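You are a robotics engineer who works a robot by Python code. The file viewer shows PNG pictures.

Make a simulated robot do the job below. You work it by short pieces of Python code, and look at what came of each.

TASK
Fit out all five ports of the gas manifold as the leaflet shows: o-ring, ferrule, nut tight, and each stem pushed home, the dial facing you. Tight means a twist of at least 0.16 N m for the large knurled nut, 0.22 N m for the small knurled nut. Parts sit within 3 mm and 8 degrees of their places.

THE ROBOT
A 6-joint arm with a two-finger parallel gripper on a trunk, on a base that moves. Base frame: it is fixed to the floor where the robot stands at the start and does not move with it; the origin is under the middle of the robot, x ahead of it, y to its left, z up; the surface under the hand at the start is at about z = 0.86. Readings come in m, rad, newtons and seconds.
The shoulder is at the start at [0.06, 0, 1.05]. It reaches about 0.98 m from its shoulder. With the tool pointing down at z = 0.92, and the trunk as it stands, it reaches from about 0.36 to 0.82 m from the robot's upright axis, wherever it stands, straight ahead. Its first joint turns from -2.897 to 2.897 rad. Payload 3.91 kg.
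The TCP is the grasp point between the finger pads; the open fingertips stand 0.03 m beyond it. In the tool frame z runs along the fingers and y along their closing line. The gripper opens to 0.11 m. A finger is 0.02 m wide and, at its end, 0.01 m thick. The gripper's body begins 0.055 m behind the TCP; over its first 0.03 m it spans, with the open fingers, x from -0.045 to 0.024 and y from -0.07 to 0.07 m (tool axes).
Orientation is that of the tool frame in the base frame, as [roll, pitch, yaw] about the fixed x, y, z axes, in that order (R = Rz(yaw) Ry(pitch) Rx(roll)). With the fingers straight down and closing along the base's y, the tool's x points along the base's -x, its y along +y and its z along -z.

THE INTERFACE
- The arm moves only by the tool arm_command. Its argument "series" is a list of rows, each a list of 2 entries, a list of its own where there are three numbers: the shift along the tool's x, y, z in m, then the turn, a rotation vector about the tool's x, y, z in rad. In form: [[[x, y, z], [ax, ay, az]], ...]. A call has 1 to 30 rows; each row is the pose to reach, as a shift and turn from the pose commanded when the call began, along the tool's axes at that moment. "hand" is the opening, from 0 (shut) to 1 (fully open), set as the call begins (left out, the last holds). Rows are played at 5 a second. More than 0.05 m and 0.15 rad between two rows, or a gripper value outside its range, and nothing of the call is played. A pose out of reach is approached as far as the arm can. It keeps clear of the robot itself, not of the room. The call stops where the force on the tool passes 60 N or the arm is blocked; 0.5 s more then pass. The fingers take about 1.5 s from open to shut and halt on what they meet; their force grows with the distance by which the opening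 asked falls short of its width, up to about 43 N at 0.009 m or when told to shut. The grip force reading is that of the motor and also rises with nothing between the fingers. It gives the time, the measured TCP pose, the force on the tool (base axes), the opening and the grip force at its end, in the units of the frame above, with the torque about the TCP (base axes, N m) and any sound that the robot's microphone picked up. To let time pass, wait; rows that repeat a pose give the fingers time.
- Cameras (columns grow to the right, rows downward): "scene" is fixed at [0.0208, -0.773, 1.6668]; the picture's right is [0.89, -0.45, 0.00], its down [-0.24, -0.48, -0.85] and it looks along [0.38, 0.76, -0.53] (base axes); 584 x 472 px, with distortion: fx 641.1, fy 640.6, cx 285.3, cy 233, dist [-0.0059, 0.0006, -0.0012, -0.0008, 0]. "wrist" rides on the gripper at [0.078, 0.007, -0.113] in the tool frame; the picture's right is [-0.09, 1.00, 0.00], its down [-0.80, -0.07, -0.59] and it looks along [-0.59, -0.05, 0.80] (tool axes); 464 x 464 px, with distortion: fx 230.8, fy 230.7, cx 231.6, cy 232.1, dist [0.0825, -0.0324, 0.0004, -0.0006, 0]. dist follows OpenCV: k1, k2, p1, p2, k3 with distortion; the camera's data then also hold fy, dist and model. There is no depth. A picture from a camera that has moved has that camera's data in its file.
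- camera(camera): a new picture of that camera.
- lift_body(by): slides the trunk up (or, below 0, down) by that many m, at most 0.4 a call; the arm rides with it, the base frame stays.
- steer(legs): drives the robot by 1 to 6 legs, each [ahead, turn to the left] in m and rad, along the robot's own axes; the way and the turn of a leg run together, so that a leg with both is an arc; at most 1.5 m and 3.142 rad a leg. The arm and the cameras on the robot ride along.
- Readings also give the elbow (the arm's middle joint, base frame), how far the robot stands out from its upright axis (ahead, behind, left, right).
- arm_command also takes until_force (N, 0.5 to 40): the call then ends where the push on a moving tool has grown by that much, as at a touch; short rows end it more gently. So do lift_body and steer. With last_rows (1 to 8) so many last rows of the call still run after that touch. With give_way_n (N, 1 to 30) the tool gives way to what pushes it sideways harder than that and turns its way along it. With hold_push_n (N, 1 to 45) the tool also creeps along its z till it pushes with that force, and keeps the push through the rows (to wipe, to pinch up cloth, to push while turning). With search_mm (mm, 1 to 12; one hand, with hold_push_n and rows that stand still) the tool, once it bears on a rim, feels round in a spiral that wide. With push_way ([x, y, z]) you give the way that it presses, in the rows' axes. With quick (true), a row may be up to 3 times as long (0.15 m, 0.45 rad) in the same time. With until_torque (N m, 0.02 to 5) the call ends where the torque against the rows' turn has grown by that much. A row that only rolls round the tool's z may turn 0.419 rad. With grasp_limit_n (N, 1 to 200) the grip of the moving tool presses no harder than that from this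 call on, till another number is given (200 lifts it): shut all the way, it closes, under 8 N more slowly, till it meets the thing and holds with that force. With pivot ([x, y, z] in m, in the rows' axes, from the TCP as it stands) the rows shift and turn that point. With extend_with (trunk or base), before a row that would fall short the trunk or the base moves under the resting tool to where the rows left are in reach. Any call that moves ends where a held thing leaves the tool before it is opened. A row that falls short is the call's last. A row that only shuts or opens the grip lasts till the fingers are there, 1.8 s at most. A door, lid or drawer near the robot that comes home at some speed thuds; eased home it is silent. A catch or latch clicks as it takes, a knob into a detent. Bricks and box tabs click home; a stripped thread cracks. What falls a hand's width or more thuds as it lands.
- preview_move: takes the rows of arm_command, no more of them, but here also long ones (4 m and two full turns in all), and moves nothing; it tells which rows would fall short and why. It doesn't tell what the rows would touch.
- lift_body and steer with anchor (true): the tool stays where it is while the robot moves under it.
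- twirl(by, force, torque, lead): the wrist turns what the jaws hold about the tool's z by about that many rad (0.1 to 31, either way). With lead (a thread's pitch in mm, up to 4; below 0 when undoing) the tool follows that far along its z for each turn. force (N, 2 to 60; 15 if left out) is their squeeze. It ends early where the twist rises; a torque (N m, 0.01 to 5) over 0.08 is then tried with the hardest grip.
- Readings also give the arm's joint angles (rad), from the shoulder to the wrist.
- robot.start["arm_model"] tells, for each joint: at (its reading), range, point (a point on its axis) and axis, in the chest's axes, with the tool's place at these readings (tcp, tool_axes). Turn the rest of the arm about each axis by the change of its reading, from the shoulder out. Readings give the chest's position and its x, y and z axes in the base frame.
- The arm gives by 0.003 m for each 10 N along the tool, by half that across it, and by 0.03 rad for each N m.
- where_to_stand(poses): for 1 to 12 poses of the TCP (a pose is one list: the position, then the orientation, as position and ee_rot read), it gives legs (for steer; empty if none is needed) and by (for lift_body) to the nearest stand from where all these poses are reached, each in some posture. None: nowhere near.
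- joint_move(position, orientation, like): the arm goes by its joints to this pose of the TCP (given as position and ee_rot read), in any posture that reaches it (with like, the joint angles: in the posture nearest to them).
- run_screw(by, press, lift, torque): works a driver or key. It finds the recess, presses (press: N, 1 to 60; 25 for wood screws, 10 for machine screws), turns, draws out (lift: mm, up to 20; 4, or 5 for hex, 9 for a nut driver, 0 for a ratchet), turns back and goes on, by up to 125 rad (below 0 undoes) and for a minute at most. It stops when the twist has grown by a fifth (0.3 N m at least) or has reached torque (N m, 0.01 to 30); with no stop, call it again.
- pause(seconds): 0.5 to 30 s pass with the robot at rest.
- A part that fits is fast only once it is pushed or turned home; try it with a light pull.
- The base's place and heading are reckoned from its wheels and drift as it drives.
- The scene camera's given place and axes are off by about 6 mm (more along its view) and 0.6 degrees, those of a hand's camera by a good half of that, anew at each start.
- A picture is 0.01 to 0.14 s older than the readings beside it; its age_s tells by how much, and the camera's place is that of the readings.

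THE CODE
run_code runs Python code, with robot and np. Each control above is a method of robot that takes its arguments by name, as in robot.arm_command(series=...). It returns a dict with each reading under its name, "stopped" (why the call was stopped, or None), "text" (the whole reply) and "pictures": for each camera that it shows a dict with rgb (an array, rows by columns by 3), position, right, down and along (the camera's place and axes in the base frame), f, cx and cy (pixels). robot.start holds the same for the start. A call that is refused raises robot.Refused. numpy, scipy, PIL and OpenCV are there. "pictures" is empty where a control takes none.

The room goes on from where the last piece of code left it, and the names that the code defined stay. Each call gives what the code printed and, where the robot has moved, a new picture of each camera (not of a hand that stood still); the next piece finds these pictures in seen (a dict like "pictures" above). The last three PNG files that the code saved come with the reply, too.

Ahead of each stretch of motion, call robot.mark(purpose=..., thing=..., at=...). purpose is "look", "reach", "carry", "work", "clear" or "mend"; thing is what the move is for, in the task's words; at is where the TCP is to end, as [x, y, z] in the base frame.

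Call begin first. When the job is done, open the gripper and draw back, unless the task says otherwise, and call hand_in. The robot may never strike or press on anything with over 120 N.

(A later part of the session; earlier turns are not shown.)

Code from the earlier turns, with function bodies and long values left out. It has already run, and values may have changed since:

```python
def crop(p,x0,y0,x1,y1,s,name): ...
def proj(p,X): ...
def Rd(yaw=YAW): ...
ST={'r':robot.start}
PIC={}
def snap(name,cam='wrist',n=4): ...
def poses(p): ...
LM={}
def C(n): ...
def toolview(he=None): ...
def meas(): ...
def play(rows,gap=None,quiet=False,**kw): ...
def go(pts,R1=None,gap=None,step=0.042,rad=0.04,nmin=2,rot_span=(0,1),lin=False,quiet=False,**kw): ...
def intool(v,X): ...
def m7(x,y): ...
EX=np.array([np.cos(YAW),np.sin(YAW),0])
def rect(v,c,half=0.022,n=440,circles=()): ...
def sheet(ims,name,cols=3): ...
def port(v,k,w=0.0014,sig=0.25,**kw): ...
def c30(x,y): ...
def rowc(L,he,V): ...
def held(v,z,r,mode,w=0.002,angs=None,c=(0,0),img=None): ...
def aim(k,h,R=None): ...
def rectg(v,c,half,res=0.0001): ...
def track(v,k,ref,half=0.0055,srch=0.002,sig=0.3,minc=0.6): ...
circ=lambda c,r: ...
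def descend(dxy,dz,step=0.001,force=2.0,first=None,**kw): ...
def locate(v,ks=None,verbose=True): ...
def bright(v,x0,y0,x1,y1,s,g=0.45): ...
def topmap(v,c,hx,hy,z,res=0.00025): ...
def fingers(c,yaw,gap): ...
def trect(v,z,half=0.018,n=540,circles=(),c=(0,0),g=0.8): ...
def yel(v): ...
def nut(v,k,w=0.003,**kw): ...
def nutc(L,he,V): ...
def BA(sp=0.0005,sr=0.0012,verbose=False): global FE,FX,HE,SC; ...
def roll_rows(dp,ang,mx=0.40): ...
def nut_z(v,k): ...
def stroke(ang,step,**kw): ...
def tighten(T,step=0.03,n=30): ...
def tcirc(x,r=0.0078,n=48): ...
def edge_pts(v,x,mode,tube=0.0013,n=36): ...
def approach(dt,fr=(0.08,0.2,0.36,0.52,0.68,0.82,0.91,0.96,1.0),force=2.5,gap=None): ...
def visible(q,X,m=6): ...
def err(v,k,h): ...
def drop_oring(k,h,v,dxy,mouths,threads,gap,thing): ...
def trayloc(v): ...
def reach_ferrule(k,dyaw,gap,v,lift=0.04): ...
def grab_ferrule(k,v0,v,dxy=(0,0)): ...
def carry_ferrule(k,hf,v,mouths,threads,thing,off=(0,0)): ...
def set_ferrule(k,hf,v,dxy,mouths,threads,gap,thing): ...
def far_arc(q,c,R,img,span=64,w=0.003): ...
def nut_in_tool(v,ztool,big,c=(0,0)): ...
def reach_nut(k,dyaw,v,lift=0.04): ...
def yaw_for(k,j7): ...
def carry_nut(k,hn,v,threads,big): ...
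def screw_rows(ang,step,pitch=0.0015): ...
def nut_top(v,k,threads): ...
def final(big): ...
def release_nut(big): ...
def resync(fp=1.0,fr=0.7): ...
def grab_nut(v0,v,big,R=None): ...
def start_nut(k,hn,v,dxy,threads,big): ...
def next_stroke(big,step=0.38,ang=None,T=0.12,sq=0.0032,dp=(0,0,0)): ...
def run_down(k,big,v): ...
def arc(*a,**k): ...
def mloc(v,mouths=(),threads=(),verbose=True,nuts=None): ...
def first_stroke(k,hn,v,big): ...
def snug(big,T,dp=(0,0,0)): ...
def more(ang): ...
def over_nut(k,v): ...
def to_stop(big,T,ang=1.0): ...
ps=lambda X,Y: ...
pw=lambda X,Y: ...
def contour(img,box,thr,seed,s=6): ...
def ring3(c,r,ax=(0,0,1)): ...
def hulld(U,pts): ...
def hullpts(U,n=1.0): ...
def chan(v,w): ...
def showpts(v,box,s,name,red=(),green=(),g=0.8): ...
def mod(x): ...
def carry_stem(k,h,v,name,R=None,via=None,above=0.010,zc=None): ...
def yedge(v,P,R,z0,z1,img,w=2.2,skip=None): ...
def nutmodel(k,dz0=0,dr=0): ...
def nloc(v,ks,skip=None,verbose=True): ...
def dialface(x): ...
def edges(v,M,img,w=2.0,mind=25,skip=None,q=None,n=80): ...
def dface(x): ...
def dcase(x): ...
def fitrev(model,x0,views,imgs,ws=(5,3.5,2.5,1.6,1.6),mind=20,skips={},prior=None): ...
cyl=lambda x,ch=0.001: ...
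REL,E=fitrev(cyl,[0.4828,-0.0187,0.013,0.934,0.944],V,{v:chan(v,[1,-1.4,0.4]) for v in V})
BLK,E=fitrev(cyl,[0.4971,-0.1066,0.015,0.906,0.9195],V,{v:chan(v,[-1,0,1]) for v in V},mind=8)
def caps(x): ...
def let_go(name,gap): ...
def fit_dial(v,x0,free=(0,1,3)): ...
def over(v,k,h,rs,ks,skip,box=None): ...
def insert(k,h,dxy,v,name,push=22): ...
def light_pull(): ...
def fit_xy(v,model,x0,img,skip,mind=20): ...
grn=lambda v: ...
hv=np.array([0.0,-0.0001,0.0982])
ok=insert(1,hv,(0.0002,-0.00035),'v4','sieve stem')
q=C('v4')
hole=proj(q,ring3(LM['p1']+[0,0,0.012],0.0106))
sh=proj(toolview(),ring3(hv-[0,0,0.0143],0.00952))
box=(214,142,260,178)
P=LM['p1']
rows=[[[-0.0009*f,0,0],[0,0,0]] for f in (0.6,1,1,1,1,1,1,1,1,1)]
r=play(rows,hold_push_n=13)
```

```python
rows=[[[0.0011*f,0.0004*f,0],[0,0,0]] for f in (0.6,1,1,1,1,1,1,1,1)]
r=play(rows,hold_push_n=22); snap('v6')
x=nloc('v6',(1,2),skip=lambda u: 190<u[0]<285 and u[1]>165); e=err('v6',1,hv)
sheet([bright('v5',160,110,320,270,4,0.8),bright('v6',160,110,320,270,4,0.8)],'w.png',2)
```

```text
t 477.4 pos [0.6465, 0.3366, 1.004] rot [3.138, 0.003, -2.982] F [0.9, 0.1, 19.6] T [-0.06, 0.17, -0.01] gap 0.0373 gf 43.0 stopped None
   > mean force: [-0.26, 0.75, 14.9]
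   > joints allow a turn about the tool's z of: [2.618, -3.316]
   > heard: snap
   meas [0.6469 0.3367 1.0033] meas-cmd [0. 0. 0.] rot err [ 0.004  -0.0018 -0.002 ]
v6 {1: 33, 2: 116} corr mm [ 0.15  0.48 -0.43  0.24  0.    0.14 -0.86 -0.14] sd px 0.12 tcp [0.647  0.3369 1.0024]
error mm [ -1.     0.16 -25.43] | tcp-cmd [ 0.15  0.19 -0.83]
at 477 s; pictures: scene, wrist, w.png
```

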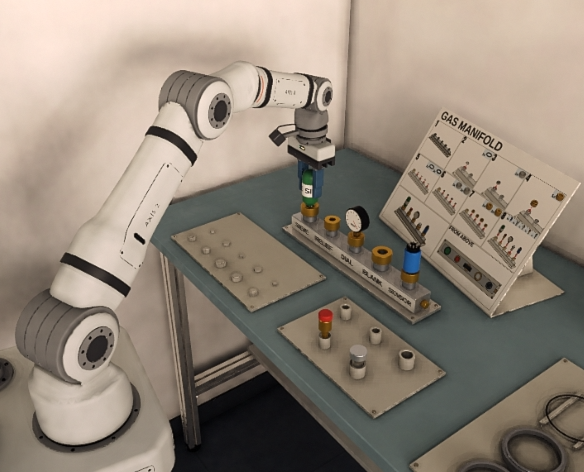

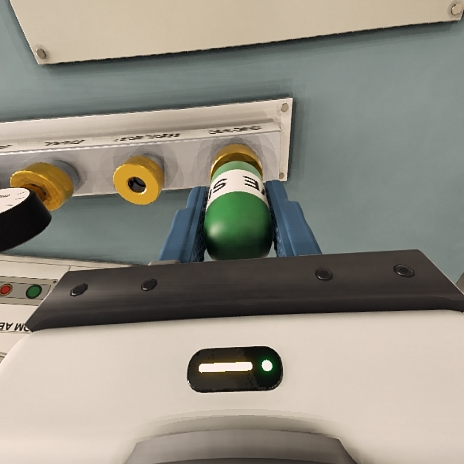

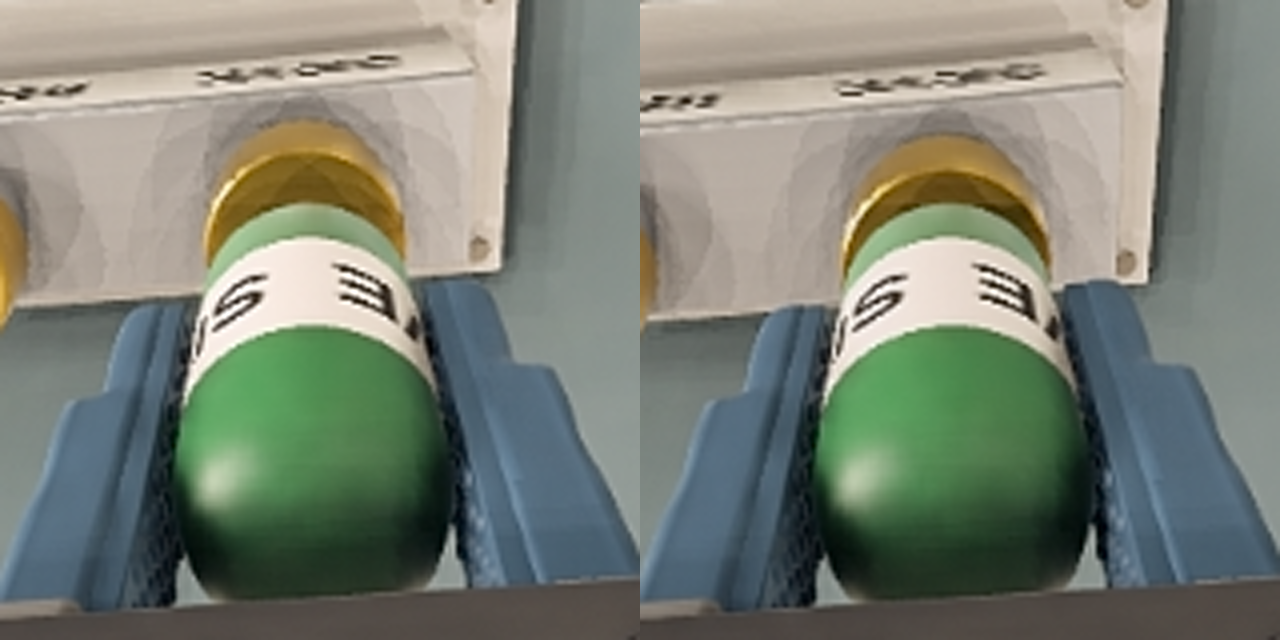

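```python
assert light_pull()
let_go('sieve stem',0.054)
c=ST['cmd'][0].copy(); t=np.array([0.4834,-0.0177,0.952]); print(c)
robot.mark(purpose='reach',thing='relief stem',at=list(map(float,t)))
go([c-0.065*EX+[0,0,0.02],[t[0],t[1],1.02],t],Rd(),gap=0.054,rad=0.035,step=0.04,rot_span=(0.2,0.7))
snap('x1'); q=C('x1'); print(q['tt'])
red=lambda v: chan(v,[1,-1.4,0.4])
x,n,im1=fit_xy('x1',cyl,REL,red('x1'),None); sheet([im1],'w.png',1)
```

```text
pull [0.09, 1.66, -2.94] rise mm -0.2
[0.6468 0.3369 1.0023]
t 483.7 pos [0.485, -0.0182, 0.9528] rot [-3.14, -0.001, -2.98] F [0.1, -0.7, 0.7] T [0.02, -0.01, 0.01] gap 0.0542 gf 0.0 stopped None
   > joints allow a turn about the tool's z of: [3.142, -2.793]
   meas [ 0.4849 -0.0176  0.9525] meas-cmd [1.4599 0.0556 0.4651] rot err [-0.0017  0.0017 -0.0009]
[ 0.485  -0.0174  0.9524]
x1 [ 0.483  -0.0167  0.0129  0.9317  0.941 ] res 0.22 80 in tool [0.0019 0.001  0.0114]
at 484 s; pictures: scene, wrist, w.png
```

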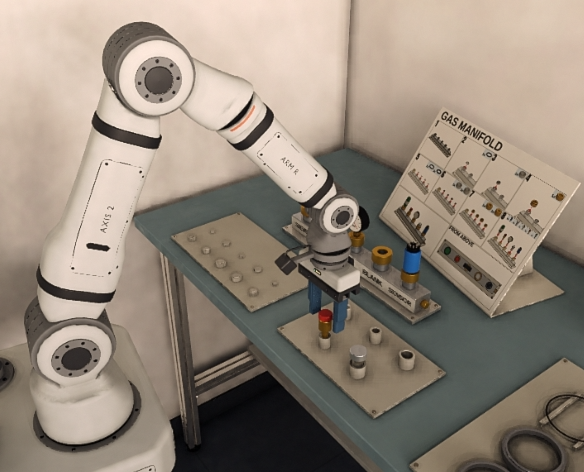

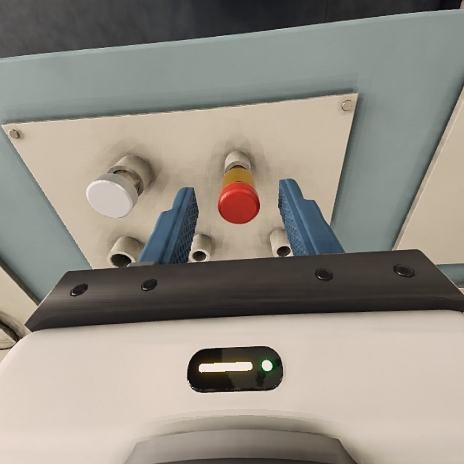

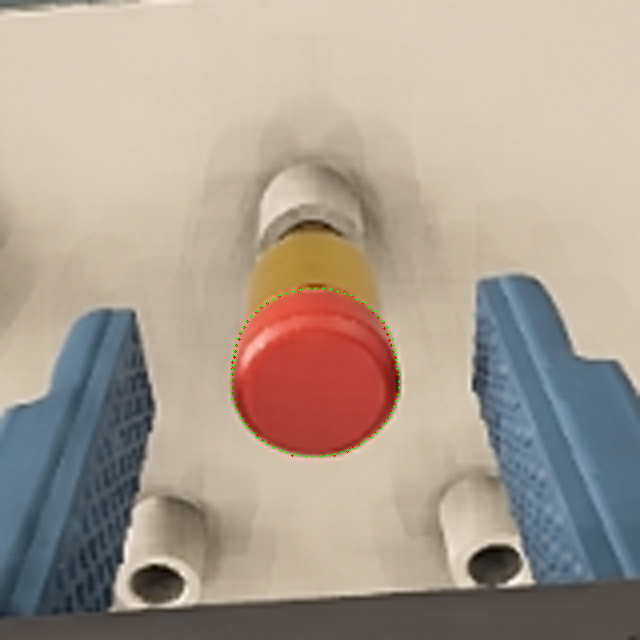

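```python
r=play([[[0.0011,0.0006,0],[0,0,0]]],0.0155); snap('x2')
x,n,im2=fit_xy('x2',cyl,x,red('x2'),None); sheet([im1,im2],'w.png',2); print(C('x2')['tt']); RELX=x.copy()
```

```text
t 484.5 pos [0.4851, -0.0176, 0.9532] rot [-3.14, -0.001, -2.98] F [0.8, -0.7, -0.3] T [0.01, -0.01, -0.01] gap 0.0248 gf 41.0 stopped None
   > joints allow a turn about the tool's z of: [3.142, -2.793]
   meas [ 0.4847 -0.0169  0.9528] meas-cmd [2.5008 0.3726 0.7989] rot err [-0.0018  0.0006  0.0001]
x2 [ 0.4841 -0.0168  0.0129  0.9317  0.941 ] res 0.31 76 in tool [ 0.0006 -0.      0.0117]
[ 0.4847 -0.0167  0.9528]
at 485 s; pictures: scene, wrist, w.png
```

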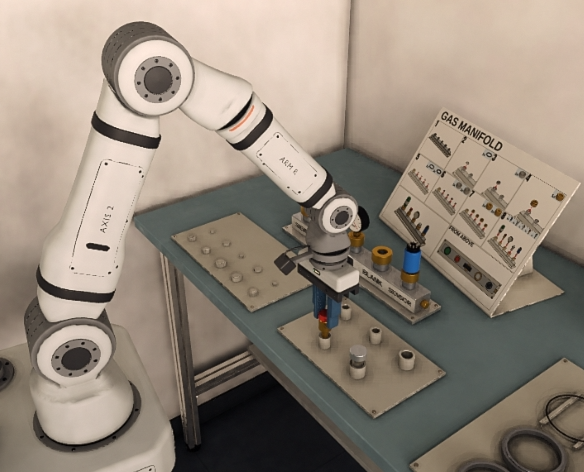

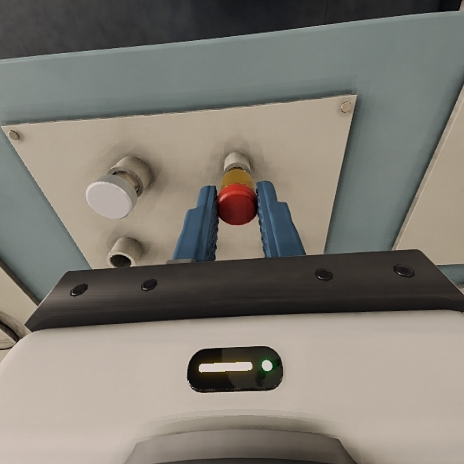

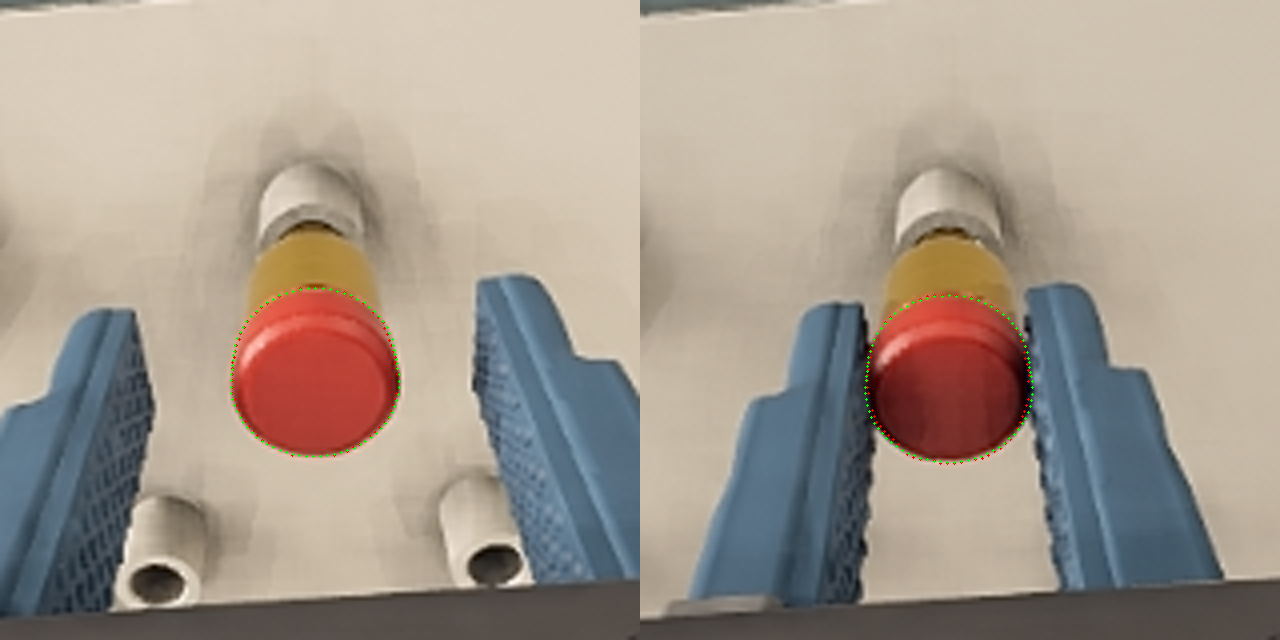

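```python
hr=intool('x2',[RELX[0],RELX[1],0.866]); print(hr)
resync(0.5,0.3)
e=carry_stem(2,hr,'x3','relief stem',via=[(0.603,0.222)])
e=over('x3',2,hr,0.00635,(1,2,3),lambda u: (215<u[0]<260 and u[1]>166))
```

```text
[0.0005 0.0001 0.0868]
t 487.8 pos [0.662, 0.2593, 1.039] rot [-3.14, -0.001, -2.98] F [-0.7, 0.0, -1.3] T [-0.02, 0.01, 0.0] gap 0.0247 gf 40.4 stopped None
   > joints allow a turn about the tool's z of: [2.618, -3.142]
   meas [0.6614 0.2594 1.0387] meas-cmd [0.2792 1.3468 0.3398] rot err [-0.0022  0.0012 -0.0002]
x3 ['n4'] corr [-0.     -0.0001  0.0001 -0.0001 -0.     -0.    ] tcp [0.6608 0.2595 1.0386] res [-0.1  0. ]
error mm [-0.41  1.25 22.21] | tcp-cmd [-0.3   1.4   0.21]
x3 {1: 76, 2: 55, 3: 51} corr mm [ 0.21 -0.22 -0.47 -0.3   0.    0.31 -0.66 -0.1 ] sd px 0.19 tcp [0.6611 0.2593 1.0381]
error mm [-0.2   1.09 21.68] | tcp-cmd [-0.09  1.26 -0.32]
at 488 s; pictures: scene, wrist, w2.png, w.png
```

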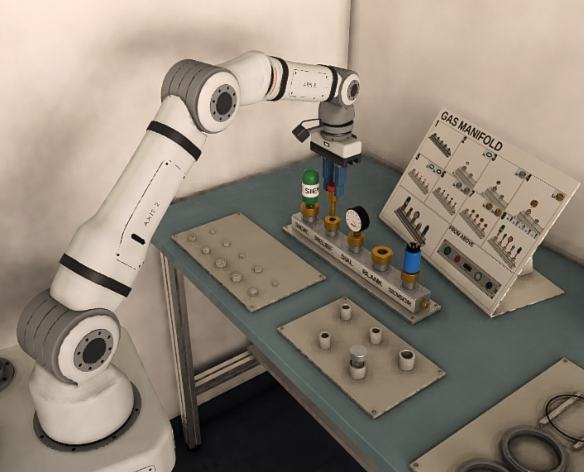

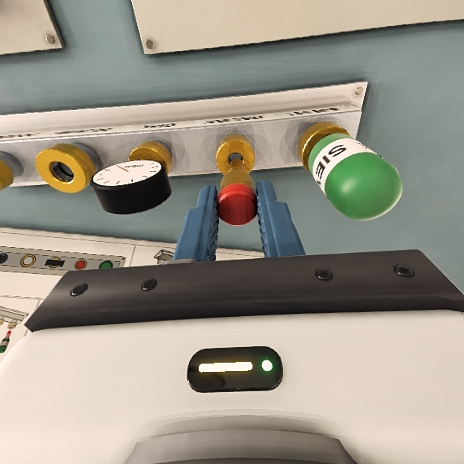

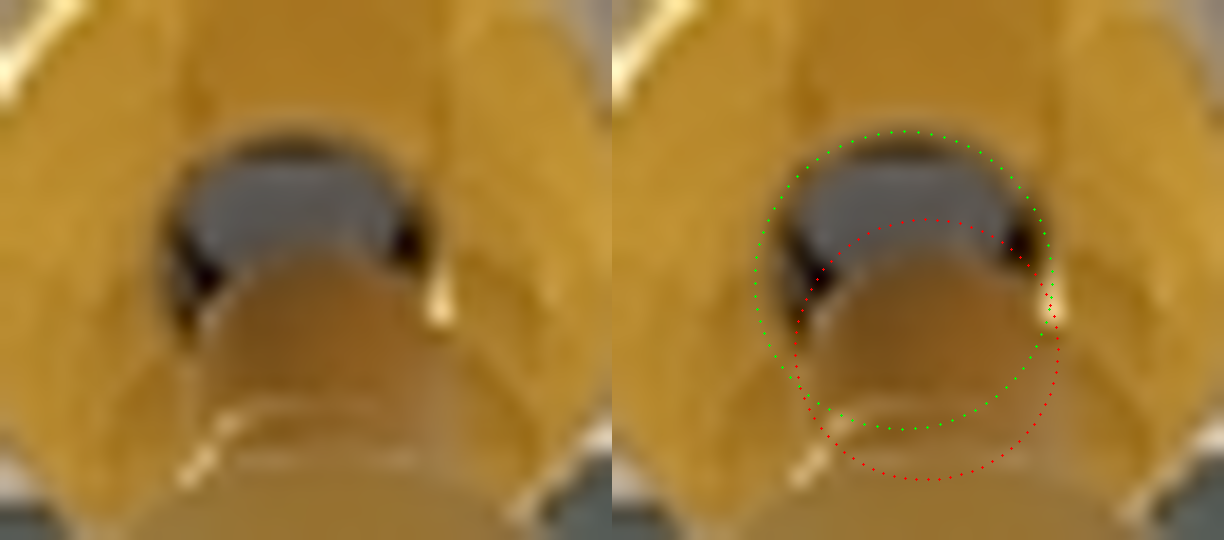

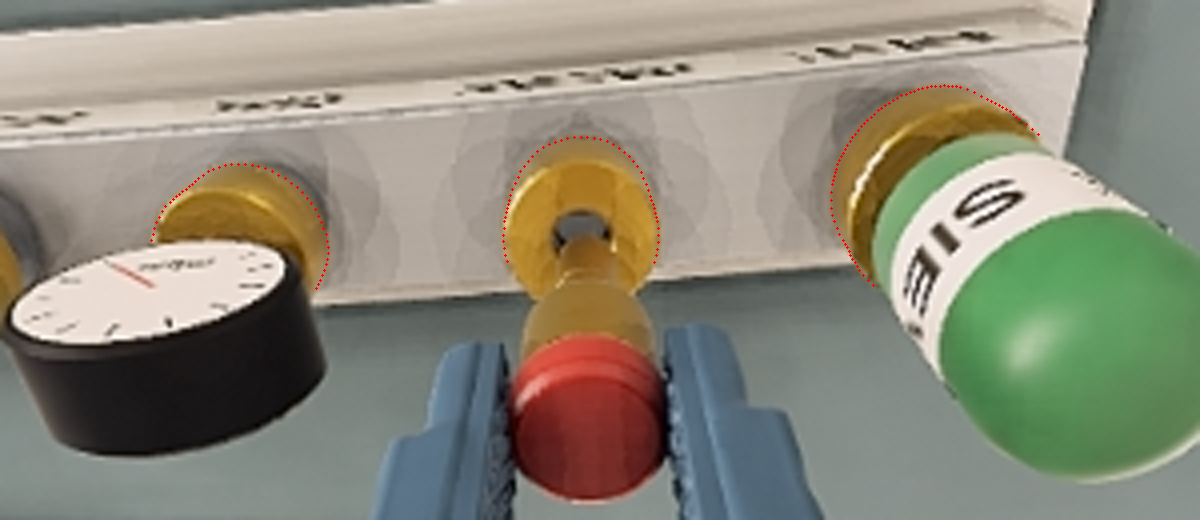

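```python
def insert(k,h,dxy,v,name,push=22):
    r=descend(dxy,0.040,step=0.003,first=[0.002,0.005,0.0075,0.0095,0.0112,0.013,0.015],force=7)
    m,Rm=meas(); d=(m+Rm@h-LM['p%d'%k]); print('tip mm',np.round(d*1000,1))
    if d[2]>-0.0005: snap(v); print('NOT in'); return False
    P=LM['p%d'%k]; robot.mark(purpose='work',thing=name,at=[float(P[0]),float(P[1]),float(P[2]-0.0265+h[2])])
    r=play([[[0,0,0],[0,0,0]]]*(8 if d[2]<-0.012 else 12),hold_push_n=push); snap(v)
    m,Rm=meas(); d=(m+Rm@h-LM['p%d'%k]); print('tip mm',np.round(d*1000,1)); return 'snap' in r['text']
ok=insert(2,hr,(-0.00025,-0.00095),'x4','relief stem'); print(ok)
x=nloc('x4',(1,2,3),skip=lambda u: 195<u[0]<280 and u[1]>172); e=err('x4',2,hr)
snap('s6','scene',n=8); crop(PIC['s6'],280,140,400,260,8,'s.png')
sheet([bright('x3',160,110,320,270,4,0.8),bright('x4',160,110,320,270,4,0.8)],'w.png',2)
```

```text
t 491.0 pos [0.6594, 0.2586, 1.014] rot [3.139, 0.002, -2.98] F [-0.5, 0.7, 1.1] T [0.02, 0.01, 0.01] gap 0.0247 gf 40.5 stopped stopped in row 13: the force on the tool changed by as much as was asked; the commanded pose now lies on the row's line, as far along as the tool got
   > joints allow a turn about the tool's z of: [2.618, -3.142]
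   > stopped in row 13: the force on the tool changed by as much as was asked; the commanded pose now lies on the row's line, as far along as the tool got
   meas [0.66   0.2586 1.0139] meas-cmd [0. 0. 0.] rot err [ 0.0038 -0.0028 -0.0001]
tip mm [-0.9  0.8 -2.5]
t 493.6 pos [0.6604, 0.2582, 0.9953] rot [3.14, 0.004, -2.978] F [0.7, 2.2, 18.7] T [0.04, 0.07, 0.02] gap 0.0247 gf 41.1 stopped None
   > mean force: [0.78, 2.04, 11.86]
   > joints allow a turn about the tool's z of: [2.618, -3.142]
   meas [0.6611 0.2579 0.9957] meas-cmd [0. 0. 0.] rot err [ 0.0022 -0.0046  0.0005]
tip mm [  0.3   0.  -20.7]
False
x4 {1: 50, 2: 42, 3: 78} corr mm [-0.33 -0.11 -0.57 -0.3   0.14  0.18 -0.84 -0.07] sd px 0.18 tcp [0.6605 0.2578 0.9951]
error mm [ -0.34  -0.12 -21.24] | tcp-cmd [-0.6  -0.11 -0.56]
at 494 s; pictures: scene, wrist, s.png, w.png
```

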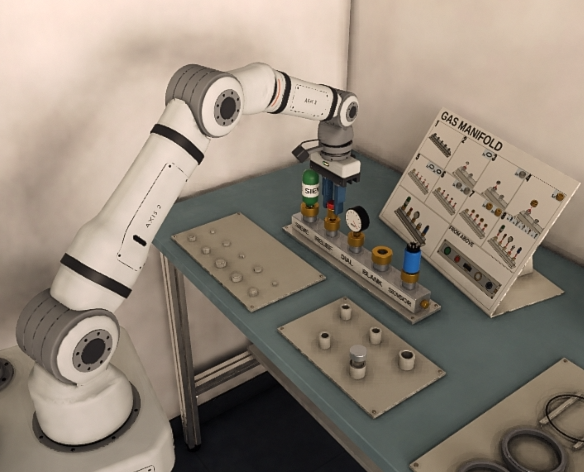

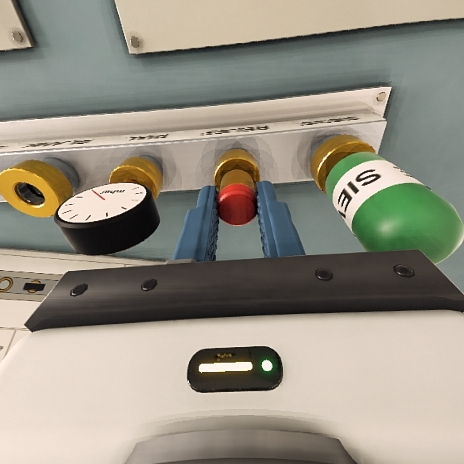

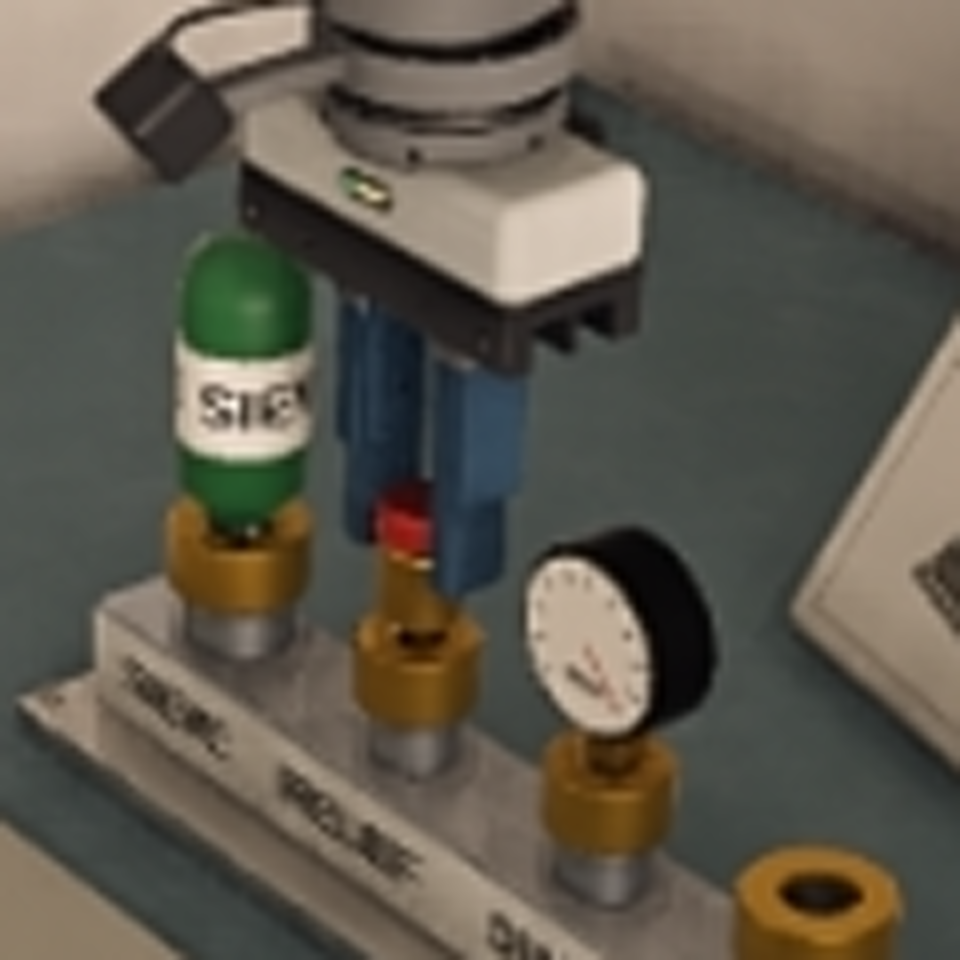

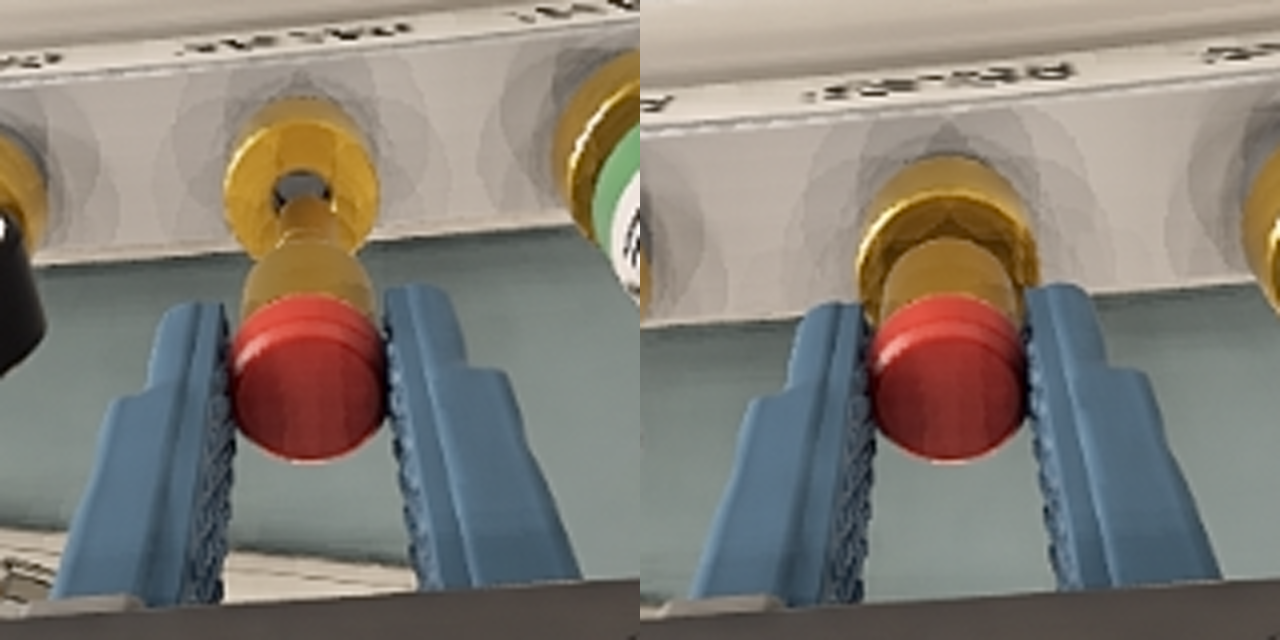

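```python
rows=[[[0,0.0005*f,0],[0,0,0]] for f in (0.6,1,1,1,1,1,1)]
r=play(rows,hold_push_n=26); snap('x5')
x=nloc('x5',(1,2,3),skip=lambda u: 195<u[0]<280 and u[1]>172); e=err('x5',2,hr)
sheet([bright('x4',160,110,320,270,4,0.8),bright('x5',160,110,320,270,4,0.8)],'w.png',2)
```

```text
t 495.2 pos [0.6603, 0.2578, 0.9915] rot [3.14, 0.007, -2.98] F [0.7, 2.0, 24.5] T [0.06, 0.06, -0.04] gap 0.0247 gf 41.1 stopped None
   > mean force: [0.99, 2.05, 23.01]
   > joints allow a turn about the tool's z of: [2.618, -3.142]
   > heard: snap
   meas [0.6609 0.2577 0.9911] meas-cmd [0. 0. 0.] rot err [ 0.003  -0.0072 -0.0005]
x5 {1: 52, 2: 48, 3: 82} corr mm [-0.35 -0.04 -0.63 -0.54  0.08  0.52 -0.78 -0.06] sd px 0.18 tcp [0.6605 0.2577 0.9904]
error mm [ -0.09  -0.08 -25.99] | tcp-cmd [-0.49  0.06 -0.74]
at 495 s; pictures: scene, wrist, w.png
```

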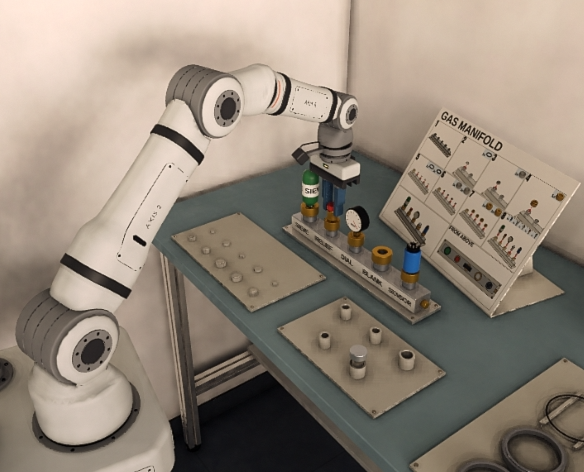

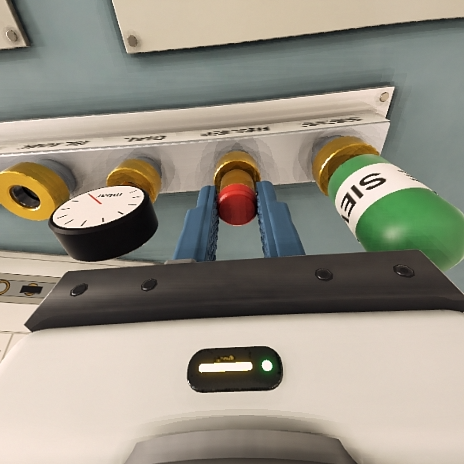

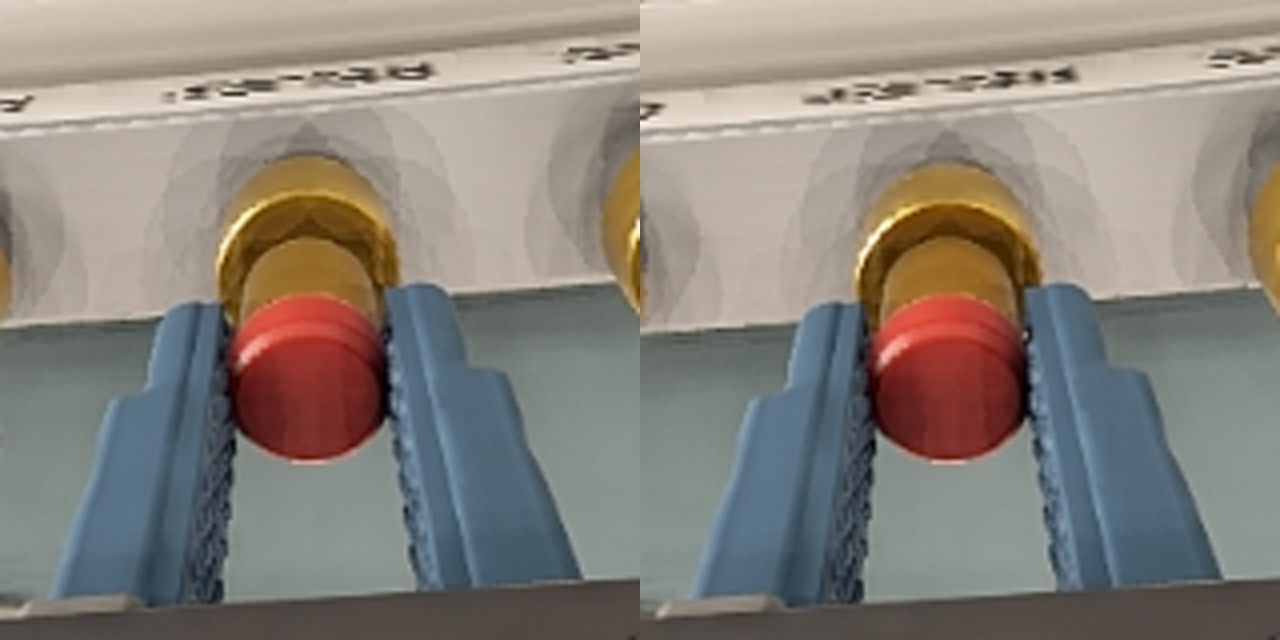

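```python
assert light_pull()
let_go('relief stem',0.040)
c=ST['cmd'][0].copy(); t=np.array([0.4972,-0.1062,0.9385]); print(c)
robot.mark(purpose='reach',thing='blank stem',at=list(map(float,t)))
go([c-0.065*EX+[0,0,0.02],[t[0],t[1],0.998],t],Rd(),gap=0.048,rad=0.035,step=0.04,rot_span=(0.2,0.7))
snap('y1'); q=C('y1'); print(q['tt'])
blu=lambda v: chan(v,[-1,0,1])
x,n,im1=fit_xy('y1',cyl,BLK,blu('y1'),None,mind=8); sheet([im1,bright('y1',160,110,320,270,4,0.8)],'w.png',2)
```

```text
pull [3.01, 1.78, -2.5] rise mm -0.0
[0.6598 0.2581 0.9917]
t 500.9 pos [0.497, -0.1068, 0.9385] rot [-3.14, 0.001, -2.979] F [1.1, 0.4, 0.1] T [0.01, 0.03, 0.03] gap 0.0478 gf 0.0 stopped None
   > joints allow a turn about the tool's z of: [3.316, -2.618]
   meas [ 0.4975 -0.1069  0.9385] meas-cmd [ 0.3143 -0.6578  0.0445] rot err [-0.0015 -0.0011  0.0003]
[ 0.4977 -0.1067  0.9385]
y1 [ 0.4976 -0.1052  0.0149  0.9063  0.9199] res 0.22 56 in tool [-0.0001  0.0016  0.0185]
at 501 s; pictures: scene, wrist, w.png
```

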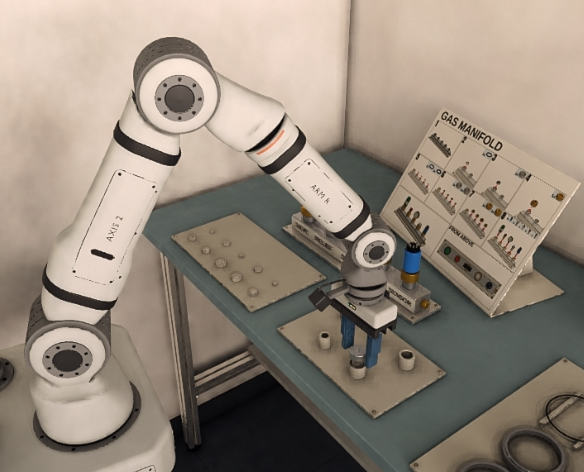

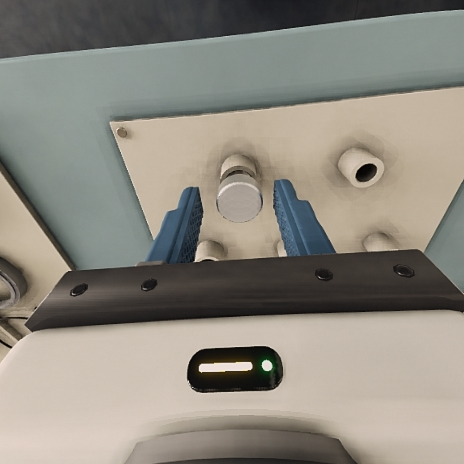

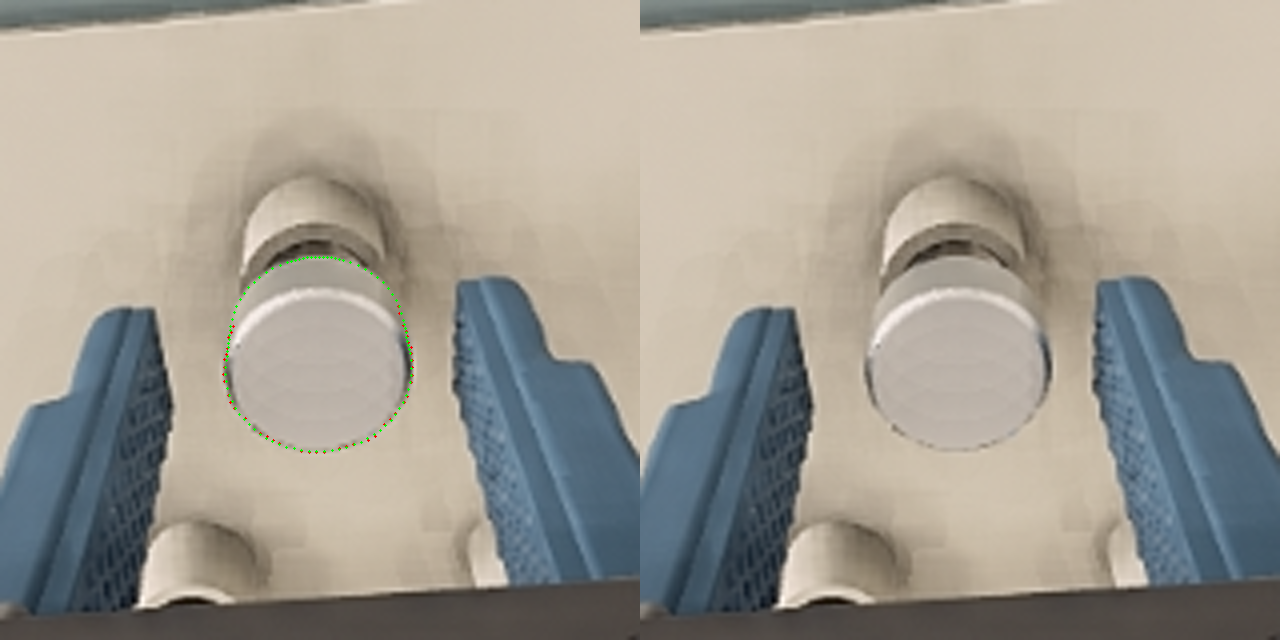

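```python
r=play([[[0,0.0011,0],[0,0,0]]],0.019); snap('y2')
x,n,im2=fit_xy('y2',cyl,x,blu('y2'),lambda u:not(222<u[0]<255),mind=8); sheet([im1,im2],'w.png',2); print(C('y2')['tt']); BLKX=x.copy()
```

```text
t 501.5 pos [0.4981, -0.1061, 0.9393] rot [-3.14, 0.001, -2.979] F [-0.2, 0.7, 0.6] T [0.02, 0.02, 0.0] gap 0.0291 gf 43.3 stopped None
   > joints allow a turn about the tool's z of: [3.316, -2.618]
   meas [ 0.4982 -0.1052  0.9393] meas-cmd [ 1.2098 -0.1051  0.8443] rot err [-0.0015 -0.0012  0.0003]
y2 [ 0.4978 -0.1054  0.0149  0.9063  0.9199] res 0.15 21 in tool [0.0003 0.0001 0.0193]
[ 0.498  -0.1054  0.9392]
at 502 s; pictures: scene, wrist, w.png
```

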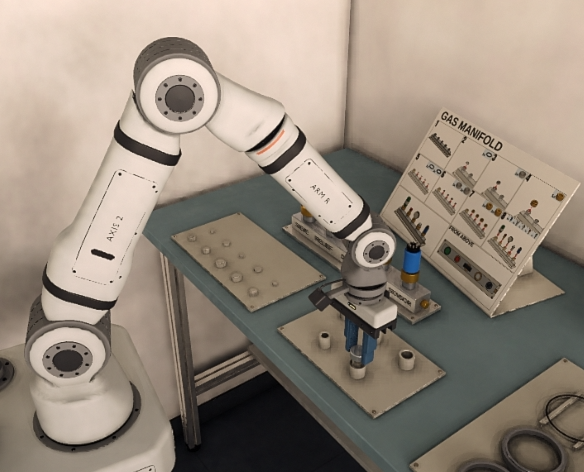

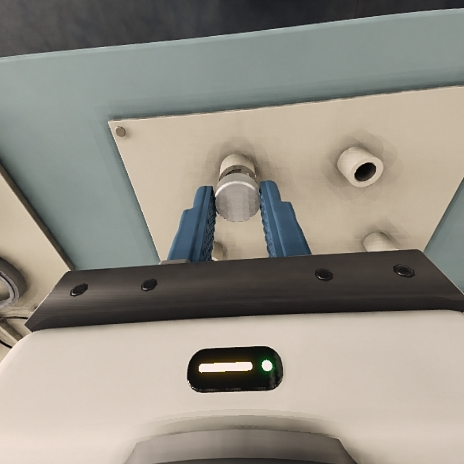

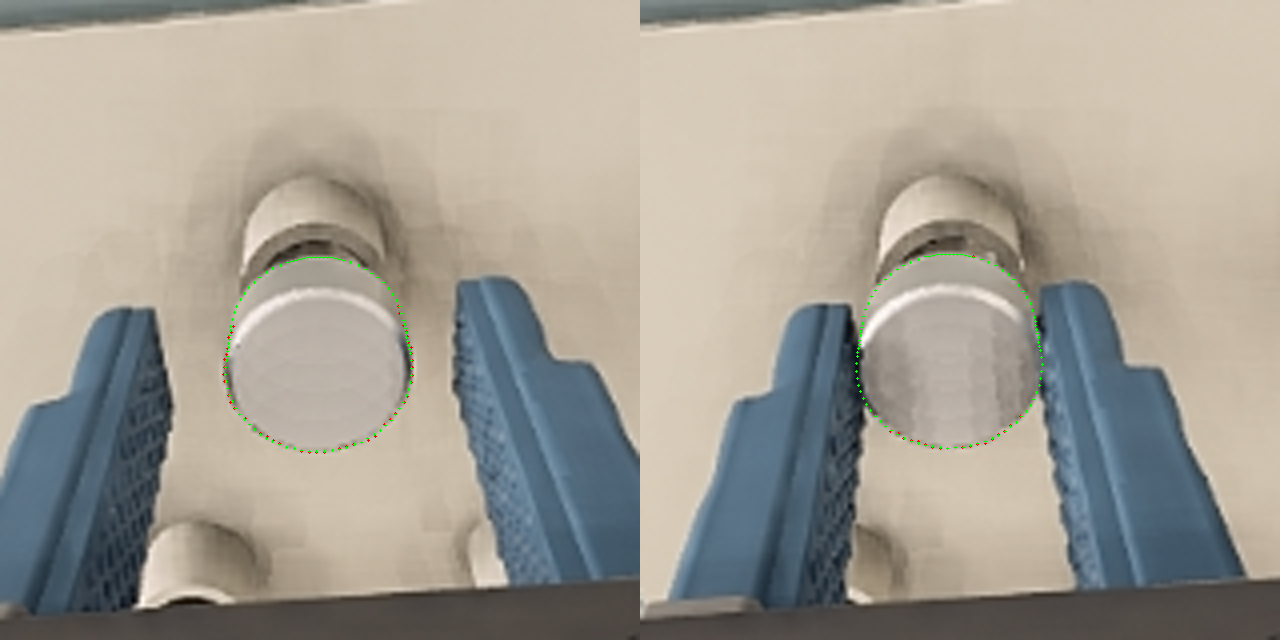

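```python
hb=intool('y2',[BLKX[0],BLKX[1],0.866]); print(hb)
resync(0.3,0.3)
e=carry_stem(4,hb,'y3','blank stem',via=[(0.630,0.058)])
e=over('y3',4,hb,0.00952,(3,4,5),lambda u: (210<u[0]<265 and u[1]>168))
```

```text
[0.0003 0.0002 0.0732]
t 504.6 pos [0.685, 0.0996, 1.0244] rot [-3.14, 0.001, -2.979] F [0.6, 0.1, -2.0] T [-0.01, 0.01, 0.01] gap 0.0285 gf 43.0 stopped None
   > joints allow a turn about the tool's z of: [2.967, -2.967]
   meas [0.6855 0.1007 1.025 ] meas-cmd [-0.2783  0.8304  0.2069] rot err [-0.0015 -0.0009 -0.0001]
y3 no landmarks
error mm [-0.01  0.96 22.19] | tcp-cmd [-0.07  1.04  0.19]
y3 {3: 64, 4: 91, 5: 44} corr mm [ 0.28 -0.6  -0.68 -0.41  0.14  1.13 -0.5  -0.12] sd px 0.2 tcp [0.686  0.1003 1.0243]
error mm [ 0.26  0.33 21.52] | tcp-cmd [ 0.21  0.44 -0.48]
at 505 s; pictures: scene, wrist, w2.png, w.png
```

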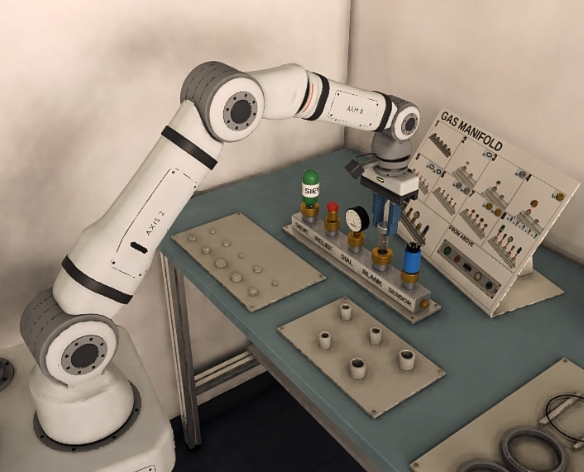

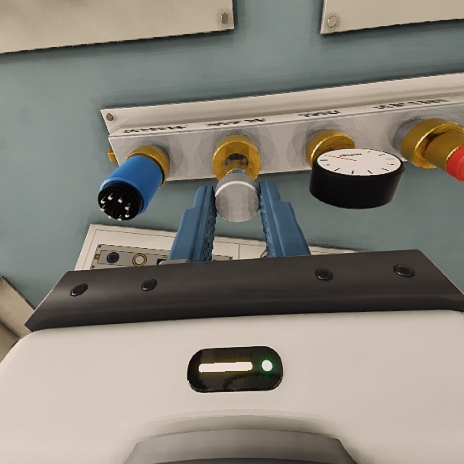

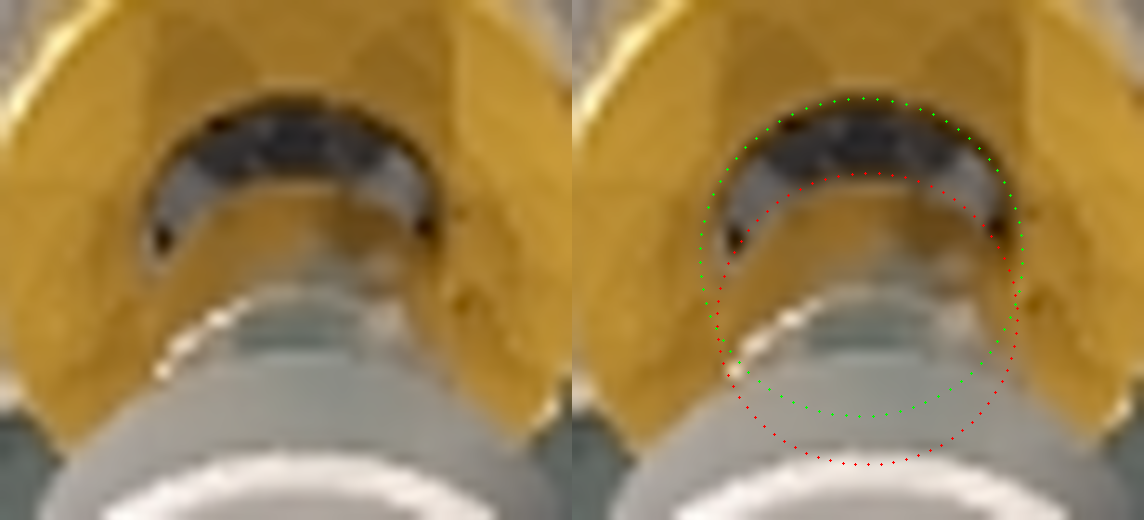

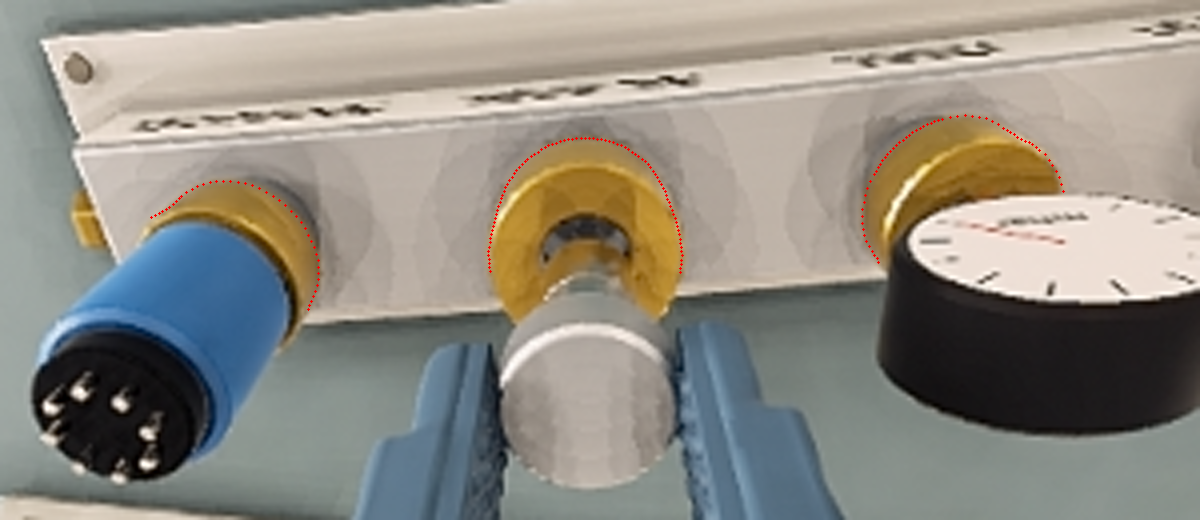

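```python
ok=insert(4,hb,(0.0,-0.00025),'y4','blank stem',push=25); print(ok)
x=nloc('y4',(3,4,5),skip=lambda u: 195<u[0]<280 and u[1]>172); e=err('y4',4,hb)
snap('s7','scene',n=8); crop(PIC['s7'],320,180,440,300,8,'s.png')
sheet([bright('y3',160,110,320,270,4,0.8),bright('y4',160,110,320,270,4,0.8)],'w.png',2)
```

```text
t 507.8 pos [0.6872, 0.1004, 0.9975] rot [-3.14, -0.002, -2.979] F [-0.7, 1.0, -1.5] T [0.04, 0.04, -0.02] gap 0.0285 gf 43.0 stopped stopped in row 14: the force on the tool changed by as much as was asked; the commanded pose now lies on the row's line, as far along as the tool got
   > joints allow a turn about the tool's z of: [2.967, -2.967]
   > stopped in row 14: the force on the tool changed by as much as was asked; the commanded pose now lies on the row's line, as far along as the tool got
   meas [0.6868 0.1012 0.998 ] meas-cmd [0. 0. 0.] rot err [-0.0019  0.0017 -0.0001]
tip mm [ 1.   1.2 -4.8]
t 510.4 pos [0.6857, 0.1009, 0.977] rot [3.14, 0.007, -2.979] F [-1.4, 2.6, 23.0] T [0.11, 0.1, 0.04] gap 0.0289 gf 43.6 stopped None
   > mean force: [-0.42, 1.41, 11.84]
   > joints allow a turn about the tool's z of: [2.967, -2.967]
   > heard: snap
   meas [0.6852 0.1003 0.9765] meas-cmd [0. 0. 0.] rot err [ 0.0028 -0.0074  0.0005]
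tip mm [  0.    0.7 -26.3]
True
y4 {3: 52, 4: 28, 5: 41} corr mm [ 0.65 -0.23 -0.23 -0.16 -0.02  0.4  -0.67 -0.06] sd px 0.2 tcp [0.6857 0.0998 0.9759]
error mm [  0.55   0.16 -26.93] | tcp-cmd [ 0.47 -0.53 -0.65]
at 510 s; pictures: scene, wrist, s.png, w.png
```

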